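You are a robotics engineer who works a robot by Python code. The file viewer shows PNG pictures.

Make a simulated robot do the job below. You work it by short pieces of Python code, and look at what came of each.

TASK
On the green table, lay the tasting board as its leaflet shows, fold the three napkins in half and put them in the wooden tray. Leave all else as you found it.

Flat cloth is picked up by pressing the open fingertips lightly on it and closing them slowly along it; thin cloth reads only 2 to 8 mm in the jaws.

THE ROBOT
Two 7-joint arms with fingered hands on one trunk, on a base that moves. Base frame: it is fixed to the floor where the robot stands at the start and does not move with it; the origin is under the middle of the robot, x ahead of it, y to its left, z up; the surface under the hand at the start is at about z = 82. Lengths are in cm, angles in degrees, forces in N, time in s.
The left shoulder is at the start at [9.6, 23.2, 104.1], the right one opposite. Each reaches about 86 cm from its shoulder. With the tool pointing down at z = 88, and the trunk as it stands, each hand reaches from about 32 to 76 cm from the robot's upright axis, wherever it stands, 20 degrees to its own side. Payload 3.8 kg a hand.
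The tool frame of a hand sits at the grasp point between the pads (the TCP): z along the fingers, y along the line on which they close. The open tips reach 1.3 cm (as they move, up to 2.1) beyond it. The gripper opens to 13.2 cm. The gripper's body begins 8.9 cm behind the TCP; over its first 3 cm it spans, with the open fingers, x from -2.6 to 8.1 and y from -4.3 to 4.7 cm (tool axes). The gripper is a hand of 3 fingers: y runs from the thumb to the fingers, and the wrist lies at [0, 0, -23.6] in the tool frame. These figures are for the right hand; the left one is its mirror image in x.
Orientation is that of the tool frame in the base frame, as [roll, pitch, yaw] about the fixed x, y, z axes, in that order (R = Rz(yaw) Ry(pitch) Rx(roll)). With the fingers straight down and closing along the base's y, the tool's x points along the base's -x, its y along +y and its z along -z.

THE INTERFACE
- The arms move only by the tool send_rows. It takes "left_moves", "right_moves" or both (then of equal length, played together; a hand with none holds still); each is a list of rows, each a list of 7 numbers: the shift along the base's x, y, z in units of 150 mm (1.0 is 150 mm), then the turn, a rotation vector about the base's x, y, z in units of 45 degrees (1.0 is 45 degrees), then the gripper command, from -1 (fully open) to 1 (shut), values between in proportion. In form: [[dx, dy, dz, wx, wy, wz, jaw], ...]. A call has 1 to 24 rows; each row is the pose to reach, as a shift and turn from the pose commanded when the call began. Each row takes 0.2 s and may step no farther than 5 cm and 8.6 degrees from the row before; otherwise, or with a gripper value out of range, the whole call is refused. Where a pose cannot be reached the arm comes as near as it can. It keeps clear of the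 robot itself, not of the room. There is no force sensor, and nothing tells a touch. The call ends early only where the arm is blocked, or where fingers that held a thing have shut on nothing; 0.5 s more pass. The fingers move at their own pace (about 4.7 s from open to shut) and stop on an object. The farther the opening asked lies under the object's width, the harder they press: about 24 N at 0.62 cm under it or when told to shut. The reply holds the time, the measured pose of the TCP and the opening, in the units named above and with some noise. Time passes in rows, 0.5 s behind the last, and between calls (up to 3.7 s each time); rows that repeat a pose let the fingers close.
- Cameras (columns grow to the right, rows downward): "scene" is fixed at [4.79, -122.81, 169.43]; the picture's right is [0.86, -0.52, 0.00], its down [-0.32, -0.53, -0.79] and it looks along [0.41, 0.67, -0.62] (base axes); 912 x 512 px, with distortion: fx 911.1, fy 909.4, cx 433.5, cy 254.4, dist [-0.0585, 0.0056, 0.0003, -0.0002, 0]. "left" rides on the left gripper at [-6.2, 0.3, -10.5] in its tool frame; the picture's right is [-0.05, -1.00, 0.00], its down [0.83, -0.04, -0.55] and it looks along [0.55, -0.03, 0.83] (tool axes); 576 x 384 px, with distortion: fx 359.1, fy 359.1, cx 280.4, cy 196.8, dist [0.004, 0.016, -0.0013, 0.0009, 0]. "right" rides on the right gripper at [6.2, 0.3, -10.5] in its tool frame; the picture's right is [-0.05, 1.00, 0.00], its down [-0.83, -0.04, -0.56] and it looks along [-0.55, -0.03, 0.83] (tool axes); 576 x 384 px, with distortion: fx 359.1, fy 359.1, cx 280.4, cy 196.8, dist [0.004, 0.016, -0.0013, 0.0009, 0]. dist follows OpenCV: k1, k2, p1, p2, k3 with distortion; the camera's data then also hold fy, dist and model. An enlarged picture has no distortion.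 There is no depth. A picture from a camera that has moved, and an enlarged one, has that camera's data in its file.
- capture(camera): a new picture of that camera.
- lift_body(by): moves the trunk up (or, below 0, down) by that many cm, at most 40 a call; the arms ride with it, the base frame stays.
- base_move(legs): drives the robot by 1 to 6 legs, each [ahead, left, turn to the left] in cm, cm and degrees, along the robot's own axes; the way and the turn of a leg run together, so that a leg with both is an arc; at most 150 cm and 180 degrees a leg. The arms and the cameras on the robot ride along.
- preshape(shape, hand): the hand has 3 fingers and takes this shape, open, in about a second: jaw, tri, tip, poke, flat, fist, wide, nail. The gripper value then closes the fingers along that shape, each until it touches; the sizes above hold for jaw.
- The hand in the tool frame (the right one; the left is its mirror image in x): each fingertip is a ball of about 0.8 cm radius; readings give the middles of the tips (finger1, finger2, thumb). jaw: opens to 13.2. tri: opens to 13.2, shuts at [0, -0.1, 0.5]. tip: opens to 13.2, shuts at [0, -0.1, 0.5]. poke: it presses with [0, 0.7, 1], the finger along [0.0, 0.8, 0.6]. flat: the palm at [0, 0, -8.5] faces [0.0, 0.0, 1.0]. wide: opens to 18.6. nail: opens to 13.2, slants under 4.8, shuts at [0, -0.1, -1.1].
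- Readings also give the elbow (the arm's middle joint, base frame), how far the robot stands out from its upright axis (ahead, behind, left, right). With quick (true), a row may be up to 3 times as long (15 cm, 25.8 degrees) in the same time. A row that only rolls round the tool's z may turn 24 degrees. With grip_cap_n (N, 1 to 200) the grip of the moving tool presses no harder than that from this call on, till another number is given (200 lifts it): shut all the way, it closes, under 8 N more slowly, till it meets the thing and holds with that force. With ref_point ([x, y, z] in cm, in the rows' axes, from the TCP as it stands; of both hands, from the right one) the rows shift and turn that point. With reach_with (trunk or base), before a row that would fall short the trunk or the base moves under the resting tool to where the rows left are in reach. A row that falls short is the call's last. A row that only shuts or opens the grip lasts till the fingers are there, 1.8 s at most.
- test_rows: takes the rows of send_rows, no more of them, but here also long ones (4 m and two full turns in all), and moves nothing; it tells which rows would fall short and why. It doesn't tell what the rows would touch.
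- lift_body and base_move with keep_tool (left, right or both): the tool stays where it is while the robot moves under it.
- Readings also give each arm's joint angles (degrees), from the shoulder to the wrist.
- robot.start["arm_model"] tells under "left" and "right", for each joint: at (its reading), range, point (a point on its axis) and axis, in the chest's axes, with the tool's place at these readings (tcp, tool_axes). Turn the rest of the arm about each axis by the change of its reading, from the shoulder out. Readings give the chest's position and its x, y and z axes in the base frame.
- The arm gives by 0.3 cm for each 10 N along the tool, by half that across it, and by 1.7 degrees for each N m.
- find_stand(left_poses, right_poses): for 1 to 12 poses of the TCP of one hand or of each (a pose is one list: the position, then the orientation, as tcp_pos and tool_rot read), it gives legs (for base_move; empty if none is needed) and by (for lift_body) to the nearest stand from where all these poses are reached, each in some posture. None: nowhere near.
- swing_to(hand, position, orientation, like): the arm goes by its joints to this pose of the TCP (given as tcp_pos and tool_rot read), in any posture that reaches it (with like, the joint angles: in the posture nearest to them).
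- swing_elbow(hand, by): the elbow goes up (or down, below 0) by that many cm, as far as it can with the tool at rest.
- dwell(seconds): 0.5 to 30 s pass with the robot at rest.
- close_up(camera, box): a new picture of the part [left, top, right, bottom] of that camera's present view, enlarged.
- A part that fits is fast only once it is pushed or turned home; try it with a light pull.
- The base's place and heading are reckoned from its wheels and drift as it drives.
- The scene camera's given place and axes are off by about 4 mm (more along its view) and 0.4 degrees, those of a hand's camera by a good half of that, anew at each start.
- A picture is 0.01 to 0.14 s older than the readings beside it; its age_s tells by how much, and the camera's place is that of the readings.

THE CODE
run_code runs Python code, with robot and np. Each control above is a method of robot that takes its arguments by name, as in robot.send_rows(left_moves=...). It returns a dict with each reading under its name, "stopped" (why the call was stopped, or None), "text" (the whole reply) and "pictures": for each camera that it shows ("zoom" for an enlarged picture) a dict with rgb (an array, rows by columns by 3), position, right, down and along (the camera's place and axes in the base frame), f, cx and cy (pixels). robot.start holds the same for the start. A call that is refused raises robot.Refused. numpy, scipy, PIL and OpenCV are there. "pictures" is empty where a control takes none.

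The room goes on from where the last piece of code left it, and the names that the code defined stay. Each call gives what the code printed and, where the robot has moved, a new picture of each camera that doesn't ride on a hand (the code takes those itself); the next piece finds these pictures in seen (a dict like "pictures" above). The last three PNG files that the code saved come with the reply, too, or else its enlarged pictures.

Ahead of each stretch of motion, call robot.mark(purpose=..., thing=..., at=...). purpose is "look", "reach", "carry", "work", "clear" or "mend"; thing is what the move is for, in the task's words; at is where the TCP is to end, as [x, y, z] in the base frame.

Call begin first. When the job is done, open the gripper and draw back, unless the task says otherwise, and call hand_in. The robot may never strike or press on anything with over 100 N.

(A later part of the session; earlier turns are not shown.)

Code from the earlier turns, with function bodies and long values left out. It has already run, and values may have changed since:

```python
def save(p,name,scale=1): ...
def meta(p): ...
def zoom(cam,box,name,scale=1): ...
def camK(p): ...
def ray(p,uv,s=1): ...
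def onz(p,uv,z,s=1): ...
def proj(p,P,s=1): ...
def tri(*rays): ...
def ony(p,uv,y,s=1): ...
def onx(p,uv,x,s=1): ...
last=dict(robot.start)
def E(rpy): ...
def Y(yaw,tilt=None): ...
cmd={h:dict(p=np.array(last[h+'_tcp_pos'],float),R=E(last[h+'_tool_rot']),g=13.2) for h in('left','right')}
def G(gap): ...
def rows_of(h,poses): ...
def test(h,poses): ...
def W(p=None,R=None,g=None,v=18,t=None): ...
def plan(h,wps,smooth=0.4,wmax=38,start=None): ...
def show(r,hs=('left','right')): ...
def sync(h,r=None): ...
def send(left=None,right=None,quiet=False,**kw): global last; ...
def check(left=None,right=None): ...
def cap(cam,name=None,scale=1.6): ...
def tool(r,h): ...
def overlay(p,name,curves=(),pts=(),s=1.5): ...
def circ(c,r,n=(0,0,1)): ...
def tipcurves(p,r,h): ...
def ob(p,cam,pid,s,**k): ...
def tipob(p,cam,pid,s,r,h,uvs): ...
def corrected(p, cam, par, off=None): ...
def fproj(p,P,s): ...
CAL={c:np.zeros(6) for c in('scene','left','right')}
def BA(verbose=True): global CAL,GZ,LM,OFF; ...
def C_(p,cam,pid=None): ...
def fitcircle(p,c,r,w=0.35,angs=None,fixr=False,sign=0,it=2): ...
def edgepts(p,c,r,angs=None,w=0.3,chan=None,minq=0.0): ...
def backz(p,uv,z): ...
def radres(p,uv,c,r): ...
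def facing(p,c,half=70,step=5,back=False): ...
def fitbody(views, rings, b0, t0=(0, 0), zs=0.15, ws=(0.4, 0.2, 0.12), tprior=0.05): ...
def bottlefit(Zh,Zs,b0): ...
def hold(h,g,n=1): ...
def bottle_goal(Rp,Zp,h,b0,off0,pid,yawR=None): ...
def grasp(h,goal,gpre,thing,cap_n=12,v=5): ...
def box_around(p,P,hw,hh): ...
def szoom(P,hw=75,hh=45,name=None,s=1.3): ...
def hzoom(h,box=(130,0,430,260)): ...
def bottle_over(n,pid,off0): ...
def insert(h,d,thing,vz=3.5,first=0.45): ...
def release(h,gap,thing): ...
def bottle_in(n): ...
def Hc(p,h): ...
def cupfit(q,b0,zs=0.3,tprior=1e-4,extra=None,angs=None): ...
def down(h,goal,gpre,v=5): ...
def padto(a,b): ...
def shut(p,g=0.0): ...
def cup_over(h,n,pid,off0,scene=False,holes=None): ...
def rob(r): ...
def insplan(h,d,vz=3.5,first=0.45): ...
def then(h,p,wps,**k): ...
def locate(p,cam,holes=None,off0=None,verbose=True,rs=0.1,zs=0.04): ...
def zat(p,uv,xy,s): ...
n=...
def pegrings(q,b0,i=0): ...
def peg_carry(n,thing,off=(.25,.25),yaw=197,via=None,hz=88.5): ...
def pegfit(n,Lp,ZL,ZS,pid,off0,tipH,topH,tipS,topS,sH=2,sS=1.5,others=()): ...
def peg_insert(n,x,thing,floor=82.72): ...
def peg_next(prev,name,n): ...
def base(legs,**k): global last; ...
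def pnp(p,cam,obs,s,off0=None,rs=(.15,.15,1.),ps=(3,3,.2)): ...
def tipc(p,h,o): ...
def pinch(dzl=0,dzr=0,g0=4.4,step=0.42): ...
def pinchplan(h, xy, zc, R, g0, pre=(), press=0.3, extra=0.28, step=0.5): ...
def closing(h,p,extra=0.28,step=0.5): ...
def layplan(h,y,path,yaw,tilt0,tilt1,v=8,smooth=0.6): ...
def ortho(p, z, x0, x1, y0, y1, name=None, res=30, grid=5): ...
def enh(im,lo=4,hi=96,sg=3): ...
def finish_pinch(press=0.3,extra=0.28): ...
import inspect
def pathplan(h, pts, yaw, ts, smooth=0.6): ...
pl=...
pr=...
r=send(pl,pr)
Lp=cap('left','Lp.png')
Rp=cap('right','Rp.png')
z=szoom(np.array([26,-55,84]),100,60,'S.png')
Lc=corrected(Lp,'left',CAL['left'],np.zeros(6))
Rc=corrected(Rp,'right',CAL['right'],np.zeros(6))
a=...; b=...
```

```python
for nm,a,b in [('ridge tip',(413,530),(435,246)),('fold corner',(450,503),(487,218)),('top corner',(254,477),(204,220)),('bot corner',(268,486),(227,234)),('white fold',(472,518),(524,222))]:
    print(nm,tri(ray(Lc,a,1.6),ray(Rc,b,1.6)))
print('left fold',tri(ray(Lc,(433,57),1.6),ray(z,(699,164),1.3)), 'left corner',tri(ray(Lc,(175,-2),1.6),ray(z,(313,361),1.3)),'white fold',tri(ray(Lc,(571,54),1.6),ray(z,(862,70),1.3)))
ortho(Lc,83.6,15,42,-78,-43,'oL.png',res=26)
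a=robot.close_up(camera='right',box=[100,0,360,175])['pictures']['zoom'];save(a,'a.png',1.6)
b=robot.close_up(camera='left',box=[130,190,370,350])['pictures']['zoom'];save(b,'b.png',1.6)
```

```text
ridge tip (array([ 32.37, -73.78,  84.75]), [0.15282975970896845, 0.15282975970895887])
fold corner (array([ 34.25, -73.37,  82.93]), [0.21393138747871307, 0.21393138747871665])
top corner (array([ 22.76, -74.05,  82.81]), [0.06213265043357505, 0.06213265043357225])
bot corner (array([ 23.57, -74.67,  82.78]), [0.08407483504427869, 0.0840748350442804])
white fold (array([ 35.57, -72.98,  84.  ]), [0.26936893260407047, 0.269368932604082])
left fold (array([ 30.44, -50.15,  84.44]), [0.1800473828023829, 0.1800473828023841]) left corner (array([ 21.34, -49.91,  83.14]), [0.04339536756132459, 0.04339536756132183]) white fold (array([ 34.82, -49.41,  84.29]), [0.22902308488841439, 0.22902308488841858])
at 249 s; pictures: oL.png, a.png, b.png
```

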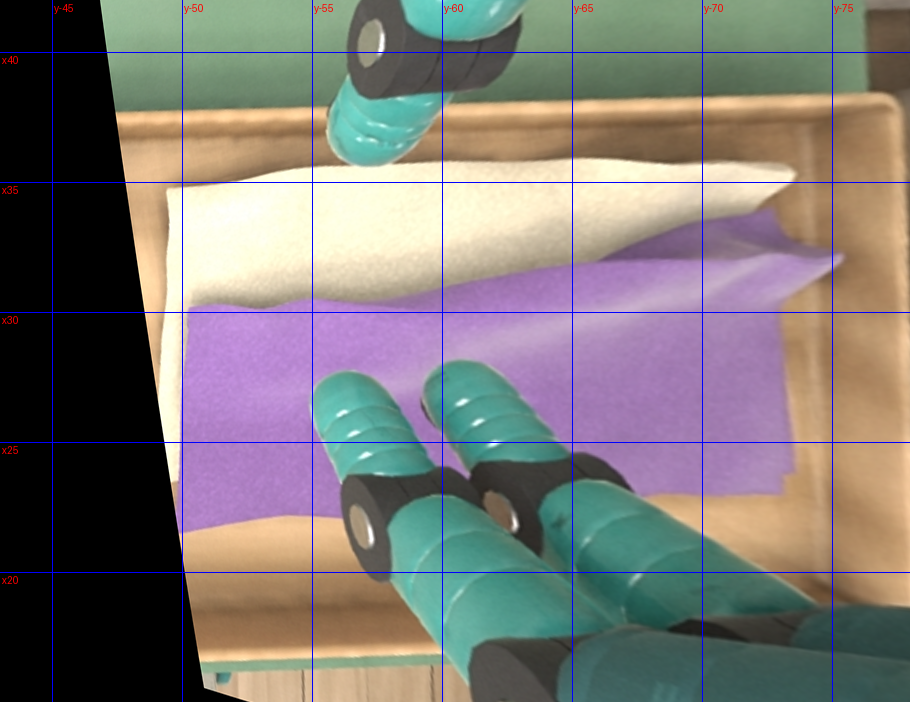

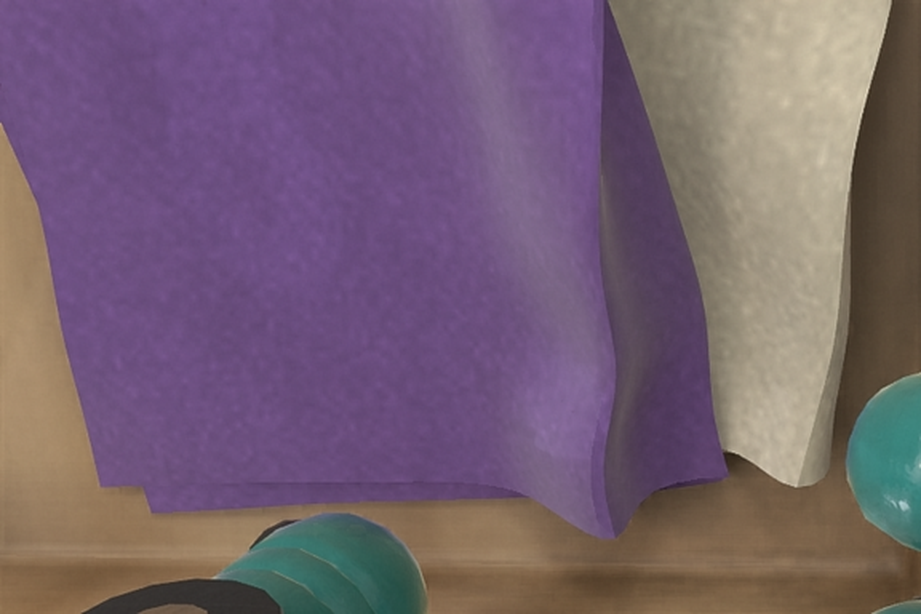

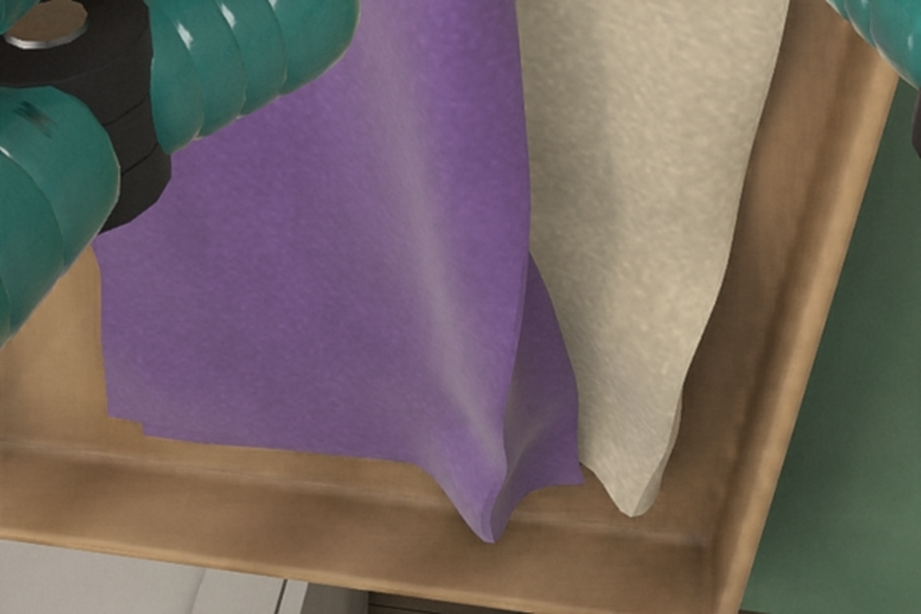

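```python
a=robot.close_up(camera='left',box=[200,0,310,73])['pictures']['zoom'];save(a,'a.png',1.8)
b=robot.close_up(camera='left',box=[100,0,220,140])['pictures']['zoom'];save(b,'b.png',1.8)
c=robot.close_up(camera='right',box=[80,0,200,155])['pictures']['zoom'];save(c,'c.png',1.8)
```

```text
at 249 s; pictures: a.png, b.png, c.png
```

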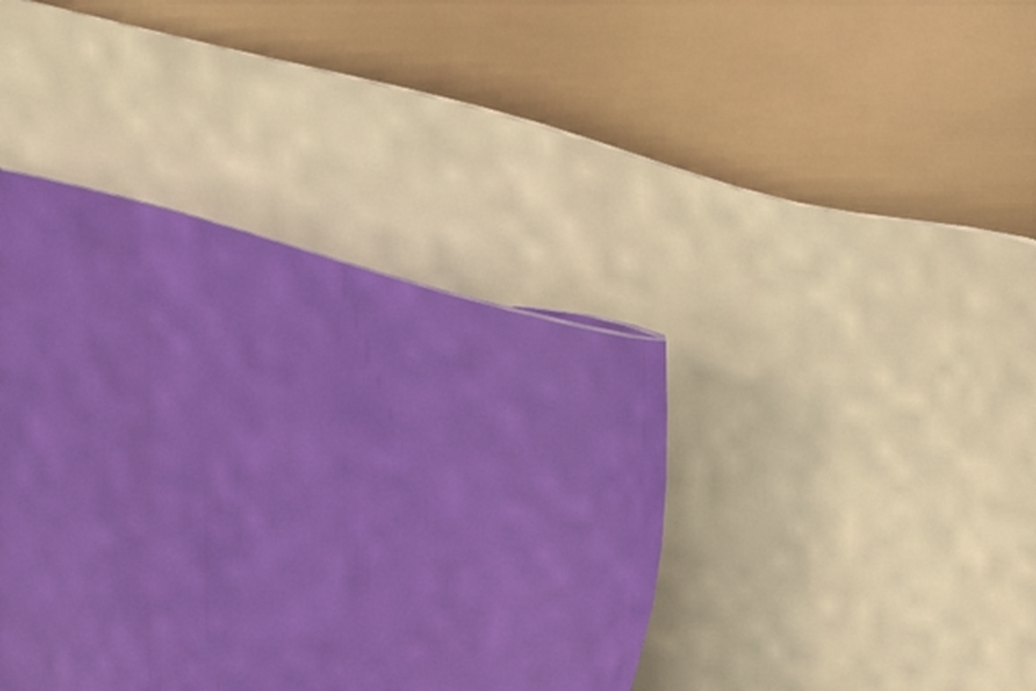

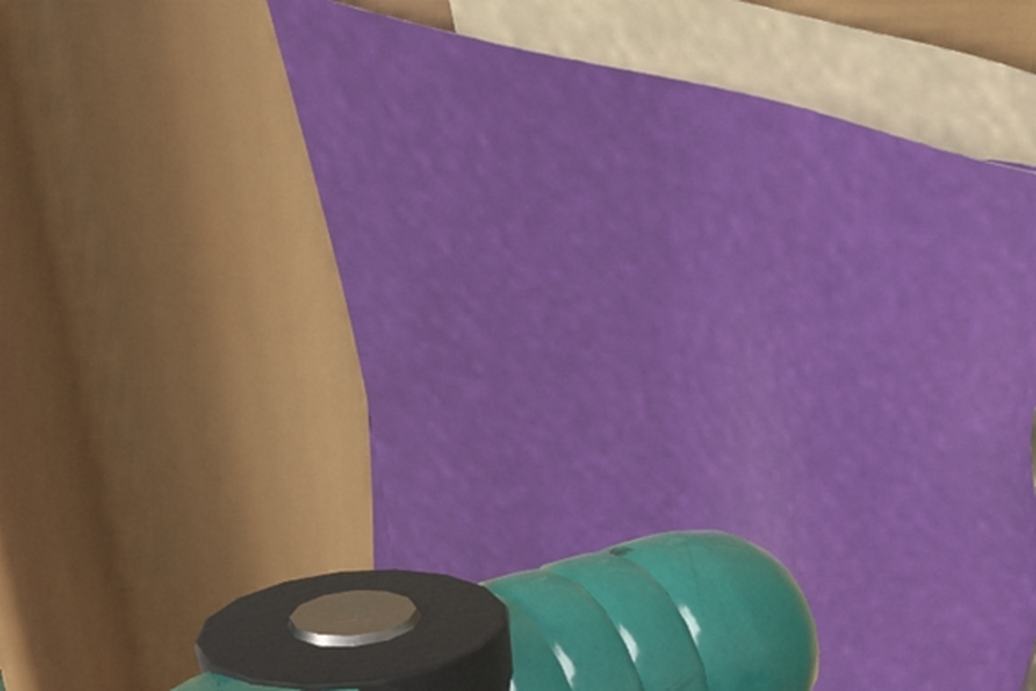

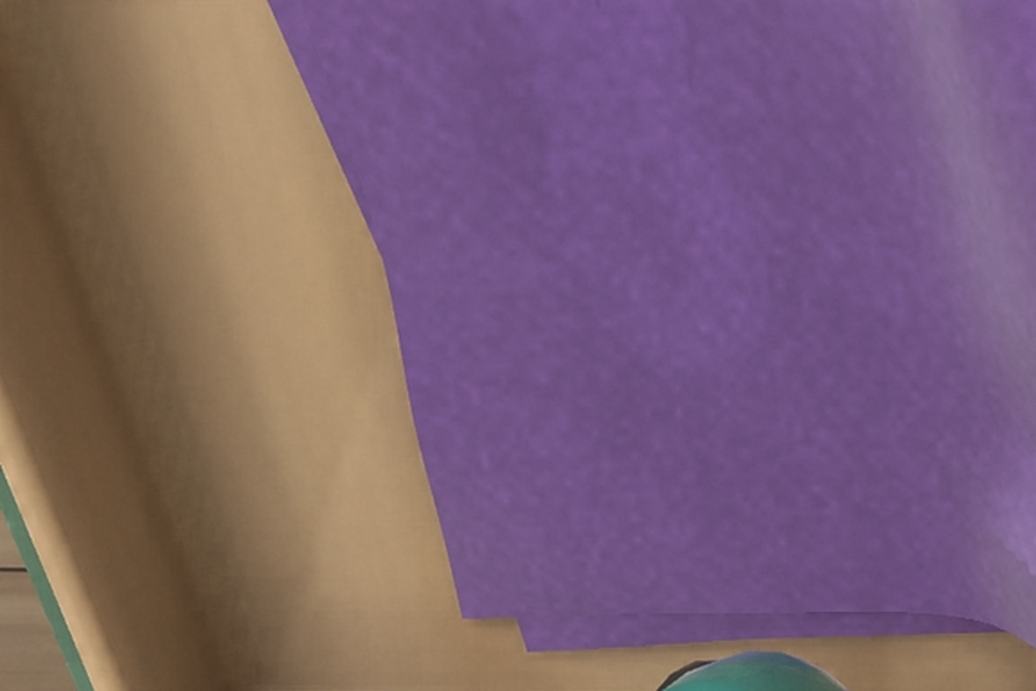

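```python
def onx(p,uv,x,s=1):
    c,v=ray(p,uv,s);return c+v*(x-c[0])/v[0]
for uv in[(699,164),(722,192),(745,228),(770,252),(790,272),(820,315),(848,357)]:
    print(uv,onx(z,uv,30.2,1.3),onx(z,uv,30.8,1.3))
for uv in[(433,57),(432,95),(423,140),(426,185),(416,240),(420,290),(427,350),(429,410),(422,470)]:
    print(uv,onz(Lc,uv,84.6,1.6))
for uv in[(437,5),(433,60),(433,130),(438,190)]:
    print(uv,onz(Rc,uv,84.8,1.6),onz(Rc,uv,85.5,1.6))
print(last['left_fingertips'],last['right_fingertips'])
```

```text
(699, 164) [ 30.2  -51.37  85.79] [ 30.8  -49.68  83.81]
(722, 192) [ 30.2  -52.62  86.1 ] [ 30.8  -50.96  84.12]
(745, 228) [ 30.2  -53.79  86.08] [ 30.8  -52.16  84.1 ]
(770, 252) [ 30.2  -55.15  86.65] [ 30.8  -53.55  84.69]
(790, 272) [ 30.2  -56.2   87.07] [ 30.8  -54.63  85.12]
(820, 315) [ 30.2  -57.68  87.19] [ 30.8  -56.14  85.24]
(848, 357) [ 30.2  -59.01  87.23] [ 30.8  -57.51  85.28]
(433, 57) [ 30.29 -50.06  84.6 ]
(432, 95) [ 30.4  -51.21  84.6 ]
(423, 140) [ 30.28 -52.72  84.6 ]
(426, 185) [ 30.57 -54.31  84.6 ]
(416, 240) [ 30.46 -56.54  84.6 ]
(420, 290) [ 30.86 -58.71  84.6 ]
(427, 350) [ 31.5  -61.64  84.6 ]
(429, 410) [ 32.01 -65.06  84.6 ]
(422, 470) [ 32.15 -69.15  84.6 ]
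(437, 5) [ 32.5  -65.74  84.8 ] [ 32.54 -65.68  85.5 ]
(433, 60) [ 32.39 -67.26  84.8 ] [ 32.44 -67.14  85.5 ]
(433, 130) [ 32.41 -69.42  84.8 ] [ 32.46 -69.22  85.5 ]
(438, 190) [ 32.61 -71.52  84.8 ] [ 32.65 -71.25  85.5 ]
[[-1.18, 2.8, 0.5], [1.23, 2.81, 0.52], [-0.03, -2.9, 0.41]] [[1.24, 2.72, 0.6], [-1.25, 2.83, 0.55], [0.1, -2.85, 0.38]]
at 249 s; pictures: none, as the robot has not moved
```

```python
pl=plan('left',[W((30.3,-55.3,87.5),Y(277,(0,3,0)),g=3.0,v=10),W((30.2,-55.3,85.05),v=4)])
pr=plan('right',[W((32.4,-68.8,87.7),Y(94,(0,0,0)),g=2.6,v=10),W((32.3,-68.8,85.35),v=4)])
n=max(len(pl),len(pr));pl=padto(pl,n);pr=padto(pr,n)
pl=shut(pl);pr=shut(pr)
print(check(pl,pr))
robot.mark(purpose='mend',thing='purple napkin',at=[31.2,-62,85.2])
r=send(pl,pr)
Lp=cap('left','Lp.png');Rp=cap('right','Rp.png')
z=szoom(np.array([26,-55,84]),100,60,'S.png')
print(r['left_fingertips'],r['right_fingertips'])
```

```text
Traceback (most recent call last):
  File "code99", line 3, in <module>
    n=max(len(pl),len(pr));pl=padto(pl,n);pr=padto(pr,n)
                              ~~~~~^^^^^^
  File "code25", line 6, in padto
    n=max(len(a),len(b));return a+[a[-1]]*(n-len(a)),b+[b[-1]]*(n-len(b))
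                 ~~~^^^
TypeError: object of type 'int' has no len()
at 249 s; pictures: none, as the robot has not moved
```

```python
pl,pr=padto(pl,pr)
pl=shut(pl);pr=shut(pr)
print(check(pl,pr))
robot.mark(purpose='mend',thing='purple napkin',at=[31.2,-62,85.2])
r=send(pl,pr)
Lp=cap('left','Lp.png');Rp=cap('right','Rp.png')
z=szoom(np.array([26,-55,84]),100,60,'S.png')
print(r['left_fingertips'],r['right_fingertips'])
```

```text
True
t 253.1 stopped: None
  left [30.22, -55.4, 85.02] [176.9, 0.4, -83.2] gap 0.0 err [ 0.02 -0.1  -0.03] q [136.0, 27.9, -90.9, 76.0, -68.0, 82.4, 80.9]
  right [32.29, -68.87, 85.36] [-179.9, 0.1, 94.0] gap 0.0 err [-0.01 -0.07  0.01] q [113.0, 73.9, -70.1, 104.2, 98.3, -92.5, 52.9]
[[-1.2, -0.12, 0.46], [1.16, -0.11, 0.32], [0.0, 0.14, 0.23]] [[1.14, 0.48, 0.63], [-1.22, 0.42, 0.69], [0.05, -0.49, 0.51]]
at 253 s; pictures: scene, Lp.png, Rp.png, S.png
```

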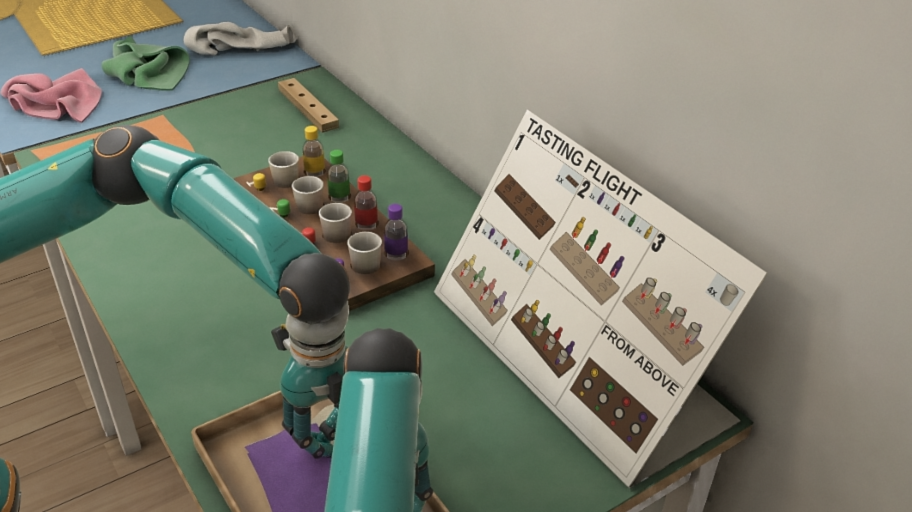

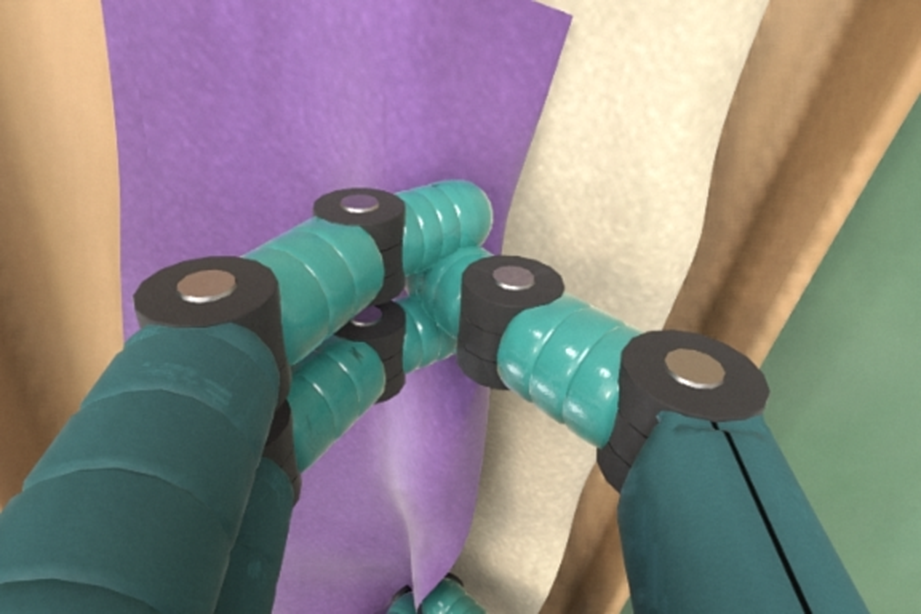

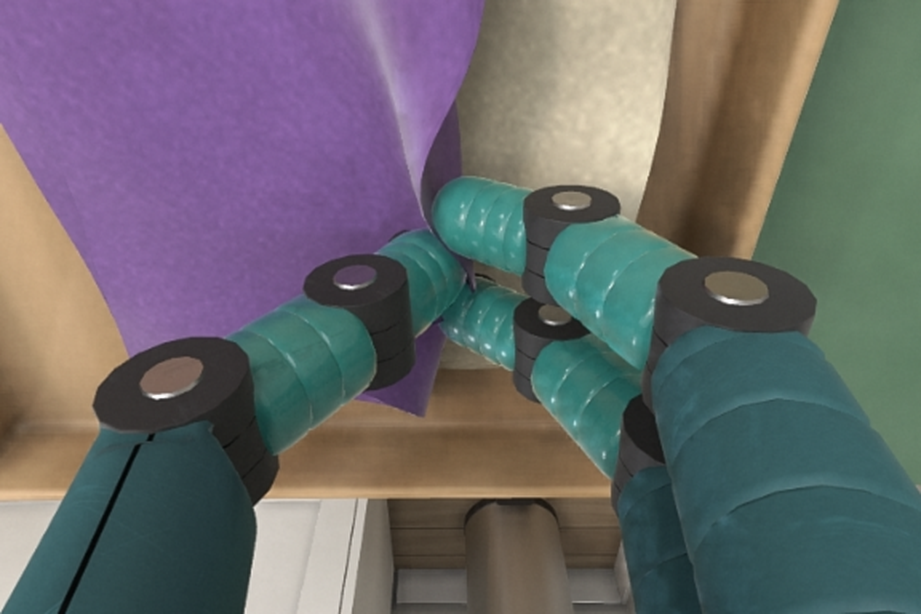

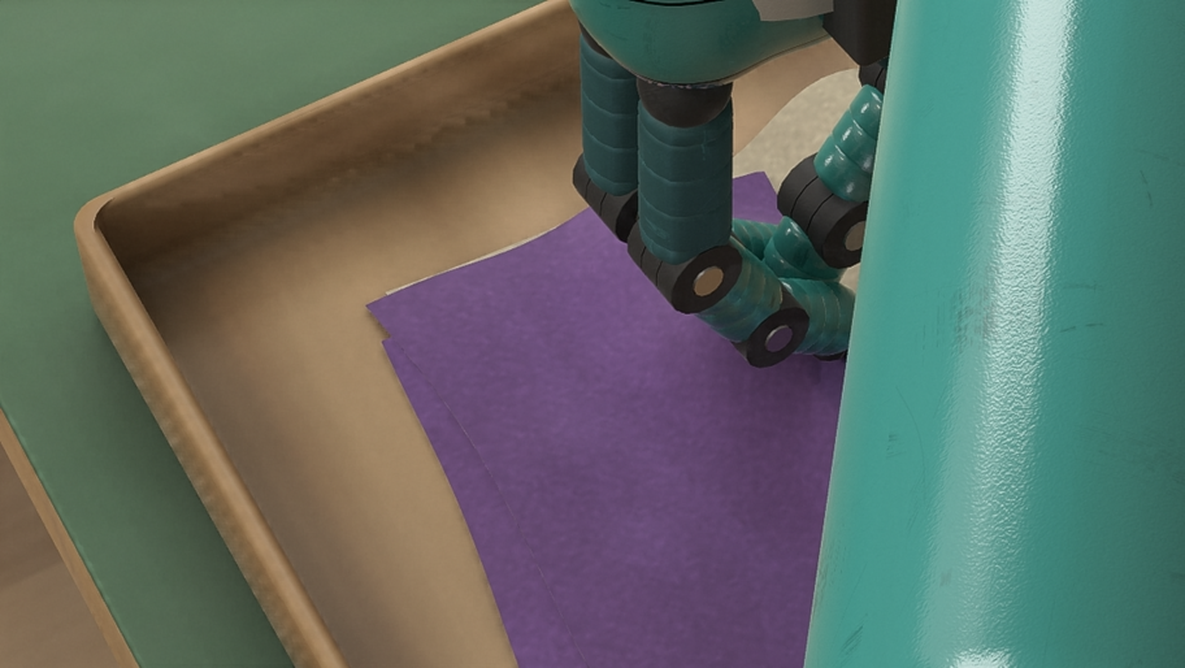

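```python
pl=plan('left',[W((30.7,-55.35,84.8),t=.4,v=100),W((32.3,-55.3,84.8),t=.8,v=100)])
pr=plan('right',[W((32.7,-68.8,85.35),Y(94,(0,2,0)),t=.4,v=100),W((33.9,-68.8,85.4),Y(94,(0,6,0)),t=.8,v=100)])
print(check(pl,pr))
robot.mark(purpose='mend',thing='purple napkin',at=[33.1,-62,85.1])
r=send(pl,pr)
Lp=cap('left','Lp.png');Rp=cap('right','Rp.png')
z=szoom(np.array([26,-55,84]),100,60,'S.png')
print(r['left_fingertips'],r['right_fingertips'])
```

```text
True
t 255.1 stopped: None
  left [32.3, -55.37, 84.82] [176.9, 0.4, -83.2] gap 0.0 err [ 0.   -0.07  0.02] q [135.1, 26.3, -90.9, 70.2, -68.2, 83.6, 76.8]
  right [33.89, -68.91, 85.36] [-174.0, -0.4, 94.1] gap 0.0 err [-0.01 -0.11 -0.04] q [113.7, 69.0, -70.7, 93.6, 101.4, -97.1, 47.4]
[[-1.2, -0.12, 0.46], [1.16, -0.11, 0.32], [0.0, 0.07, 0.2]] [[1.14, 0.48, 0.63], [-1.22, 0.42, 0.69], [0.05, -0.49, 0.51]]
at 256 s; pictures: scene, Lp.png, Rp.png, S.png
```

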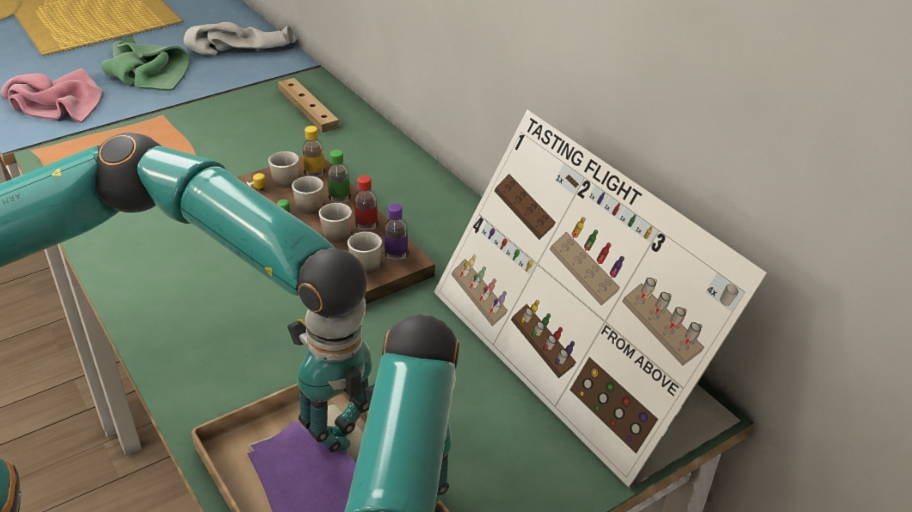

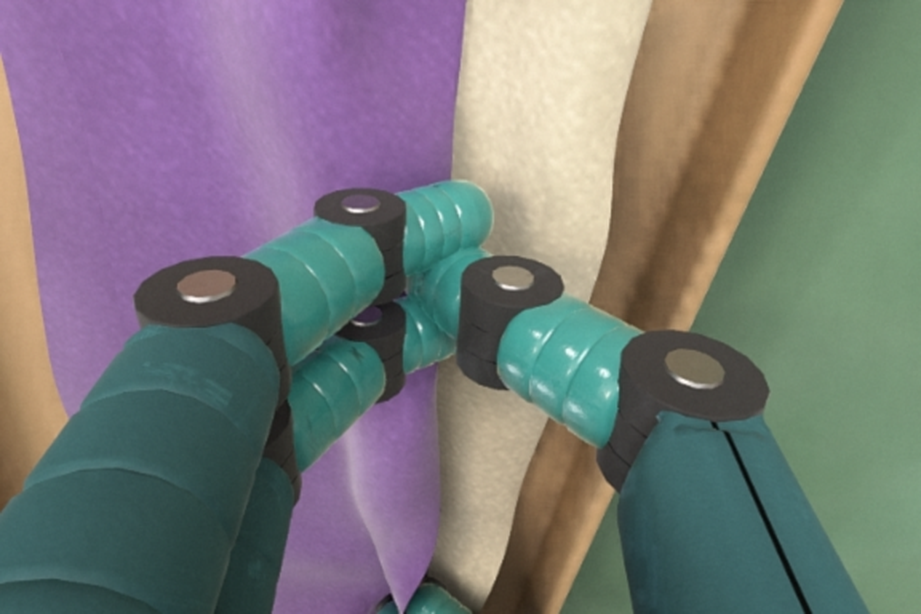

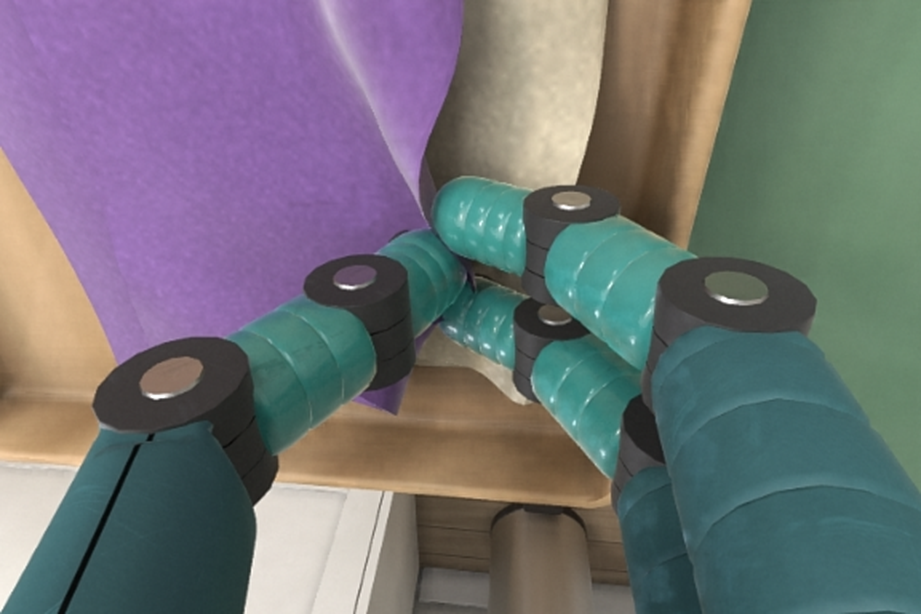

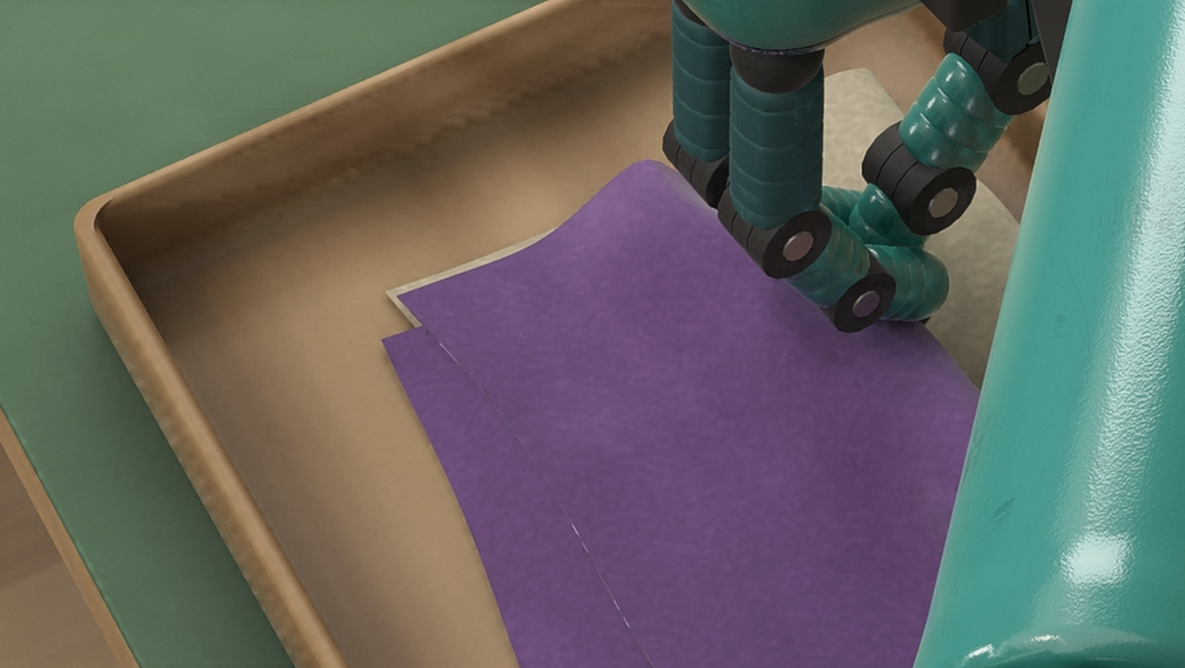

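```python
pl=hold('left',0.0)+plan('left',[W((32.4,-55.2,87),g=0.5,v=6),W((31,-51,95),Y(272,(0,0,0)),g=4,v=12)])
pr=hold('right',2.0)+plan('right',[W((34.7,-68.8,86.1),g=2.2,v=4),W((35.2,-68.7,87.6),v=6),W((33,-67.5,95),Y(92,(0,0,0)),g=4,v=12)],start=dict(cmd['right'],g=2.0))
print(check(pl,pr))
robot.mark(purpose='clear',thing='purple napkin',at=[32,-59,95])
r=send(pl,pr)
Lp=cap('left','Lp.png');Rp=cap('right','Rp.png')
z=szoom(np.array([26,-55,84]),100,60,'S.png')
```

```text
True
t 261.6 stopped: None
  left [31.04, -51.11, 95.02] [-179.9, -0.2, -88.1] gap 4.03 err [ 0.04 -0.11  0.02] q [142.9, 36.8, -86.3, 79.3, -65.5, 90.6, 74.2]
  right [32.99, -67.61, 94.97] [179.9, -0.1, 92.2] gap 3.8 err [-0.01 -0.11 -0.03] q [123.2, 71.1, -66.9, 96.7, 104.5, -103.1, 54.0]
at 262 s; pictures: scene, Lp.png, Rp.png, S.png
```

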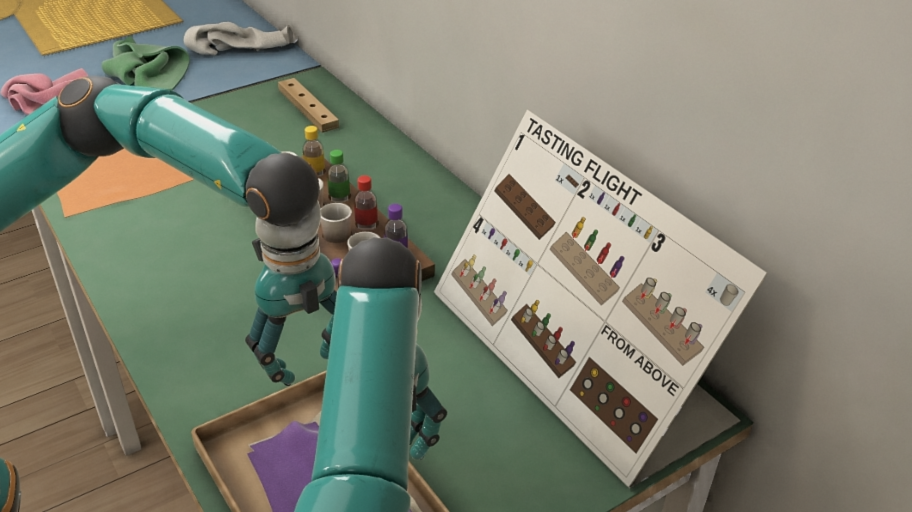

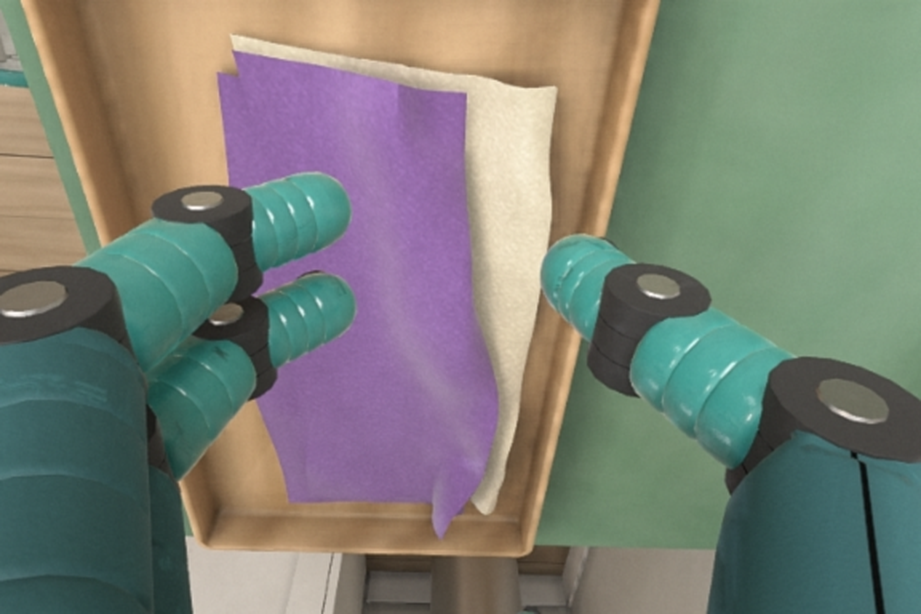

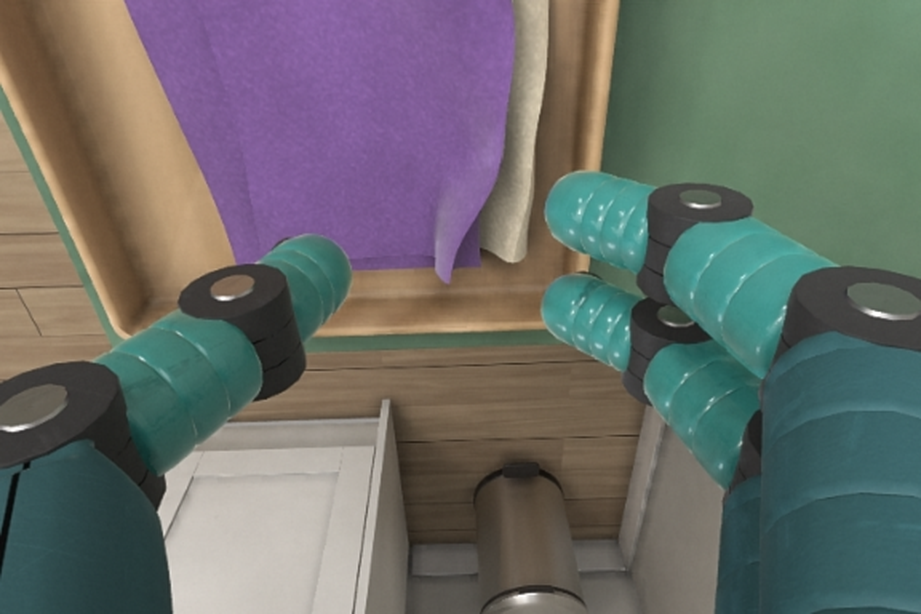

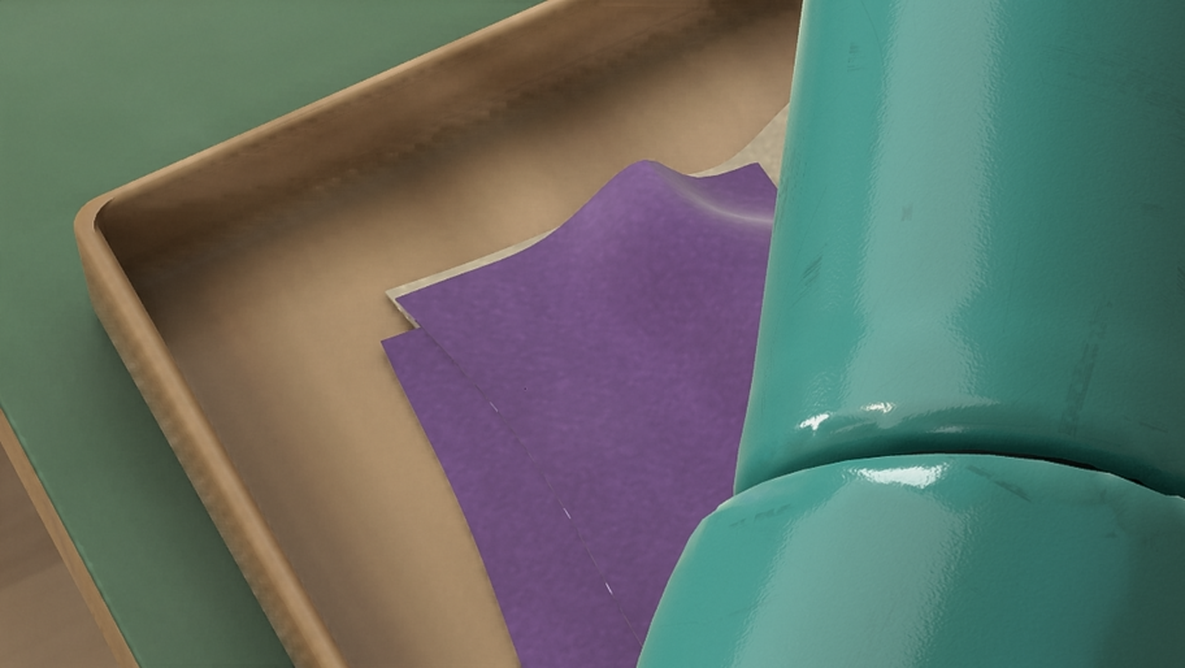

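```python
Lc=corrected(Lp,'left',CAL['left'],np.zeros(6));Rc=corrected(Rp,'right',CAL['right'],np.zeros(6))
ortho(Lc,83.4,15,42,-78,-43,'oL.png',res=26);ortho(Rc,83.4,15,42,-78,-43,'oR.png',res=26)
print('Lbot',tri(ray(Lc,(217,73),1.6),ray(z,(381,341),1.3)),'Ltop',tri(ray(Lc,(234,51),1.6),ray(z,(396,297),1.3)),'Lfold',tri(ray(Lc,(467,93),1.6),ray(z,(758,163),1.3)),'hump',tri(ray(Lc,(398,84),1.6),ray(z,(648,159),1.3)))
print('ridge',tri(ray(Lc,(441,539),1.6),ray(Rc,(446,284),1.6)),onz(Rc,(481,266),83,1.6),onz(Lc,(289,501),83,1.6))
a=robot.close_up(camera='right',box=[70,0,350,190])['pictures']['zoom'];save(a,'a.png',1.6)
```

```text
Lbot (array([ 22.73, -50.15,  83.2 ]), [0.1390387061033686, 0.13903870610336985]) Ltop (array([ 23.47, -49.32,  83.36]), [0.11647414026750436, 0.11647414026749432]) Lfold (array([ 31.87, -49.99,  83.43]), [0.2052456791848966, 0.20524567918489095]) hump (array([ 29.42, -49.64,  84.68]), [0.20487318809346114, 0.20487318809345467])
ridge (array([ 32.66, -73.07,  85.79]), [0.11155456917467511, 0.11155456917467481]) [ 34.29 -73.8   83.  ] [ 23.48 -74.15  83.  ]
at 262 s; pictures: oL.png, oR.png, a.png
```

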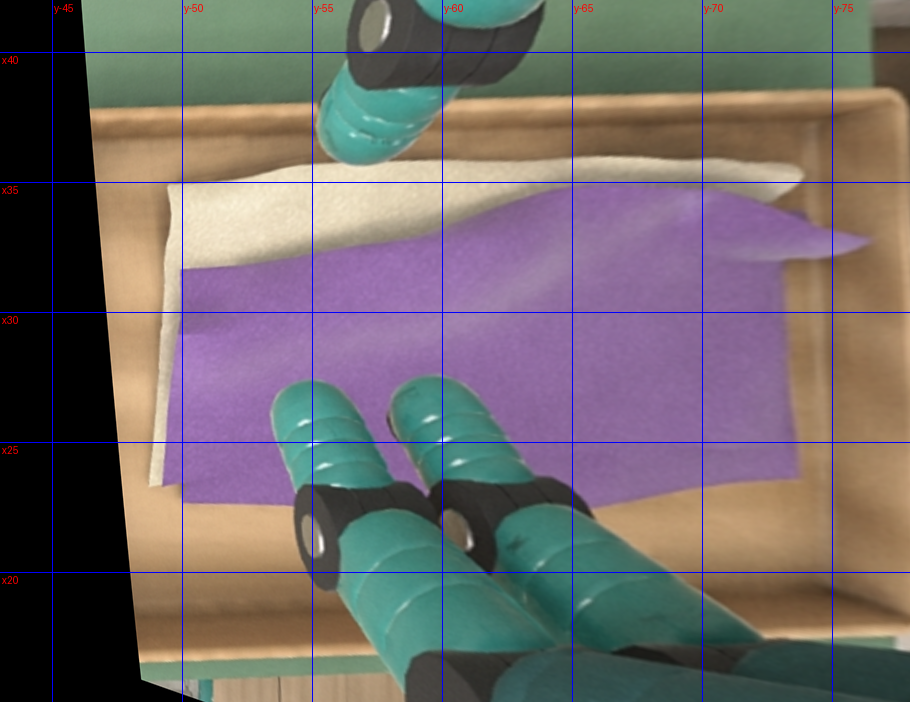

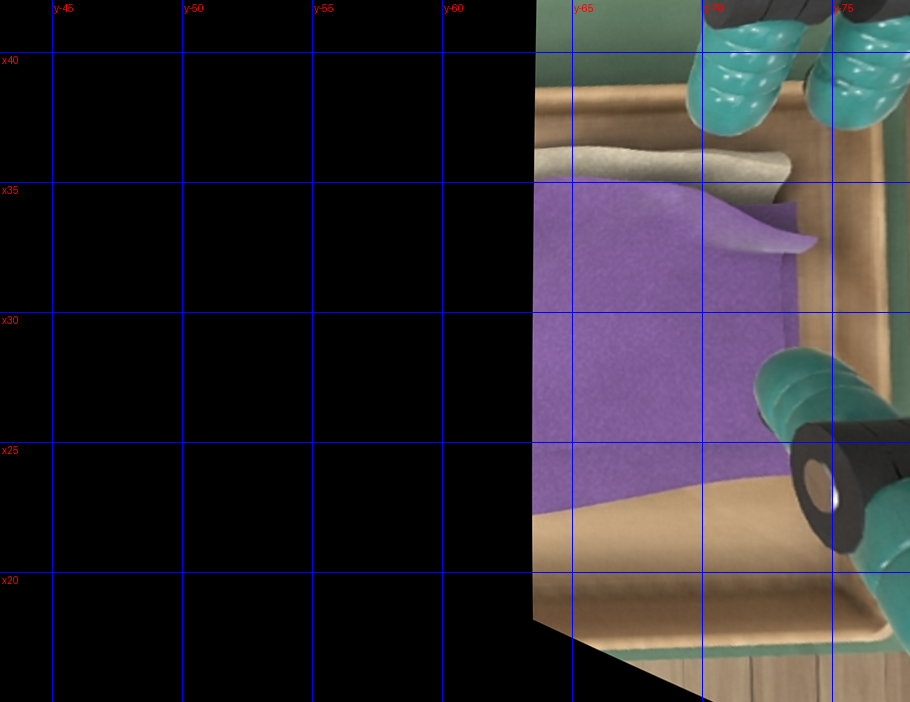

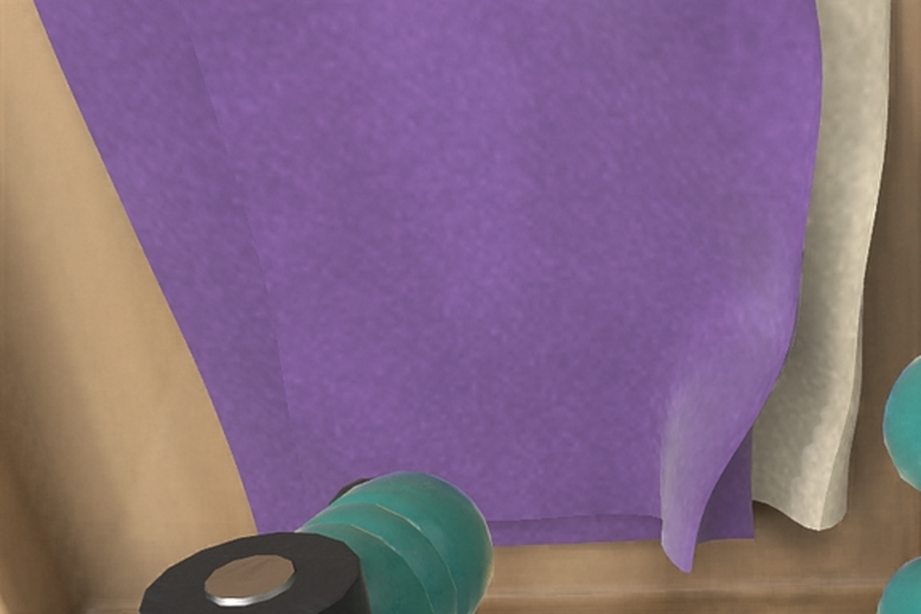

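```python
pr=plan('right',[W((29.8,-71.6,87.6),g=1.4,v=9),W((29.9,-71.8,85.7),v=5),W((33.0,-71.8,85.45),v=4),W((33.6,-71.4,88),v=6),W((31,-62,93),g=3,v=14),W((28.2,-39.9,92.5),Y(90.5),g=5,v=18)])
pl=plan('left',[W((29,-40,94),t=2.0),W((28.2,-21.1,92.5),Y(270.5),g=5,t=2.0)])
pl,pr=padto(pl,pr)
print(len(pl),check(pl,pr),min(np.linalg.norm(a[0]-b[0]) for a,b in zip(pl,pr)))
```

```text
26 True 17.10255753069787
at 262 s; pictures: scene
```

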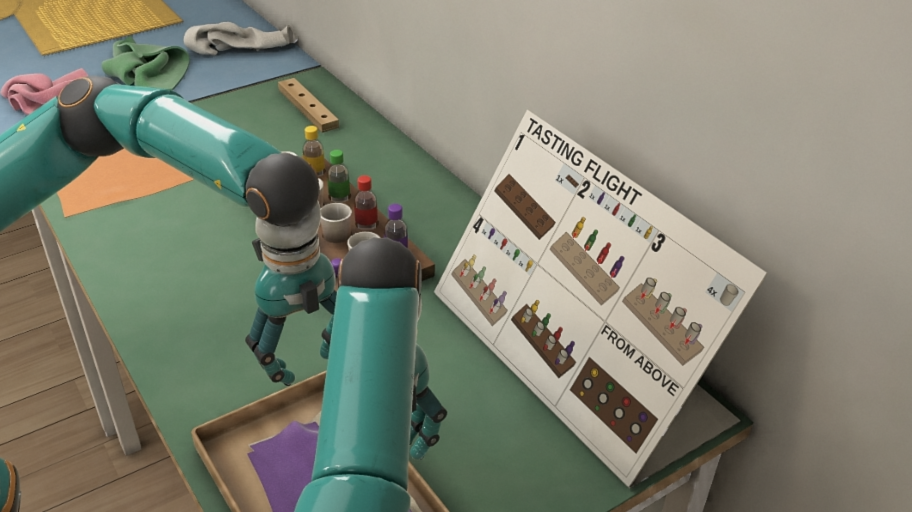

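```python
pr=plan('right',[W((29.8,-71.6,87.6),g=1.4,v=9),W((29.9,-71.8,85.7),v=5),W((33.0,-71.8,85.45),v=4),W((33.6,-71.4,88),v=6),W((32,-66,93),g=3,v=12)])
pl=plan('left',[W((29.5,-42,94),t=3.0)])
pl,pr=padto(pl,pr)
print(len(pl),check(pl,pr))
robot.mark(purpose='work',thing='purple napkin',at=[33,-71.8,85.45])
r=send(pl,pr)
Lp=cap('left','Lp.png');Rp=cap('right','Rp.png')
```

```text
19 True
t 265.7 stopped: None
  left [29.49, -42.15, 93.98] [-179.9, -0.1, -88.0] gap 4.03 err [-0.01 -0.15 -0.02] q [141.5, 52.9, -87.5, 96.4, -65.9, 88.5, 74.3]
  right [32.01, -66.06, 92.94] [179.9, 0.0, 92.2] gap 2.97 err [ 0.01 -0.06 -0.06] q [121.2, 70.2, -66.7, 100.5, 103.7, -101.1, 57.8]
at 266 s; pictures: scene, Lp.png, Rp.png
```

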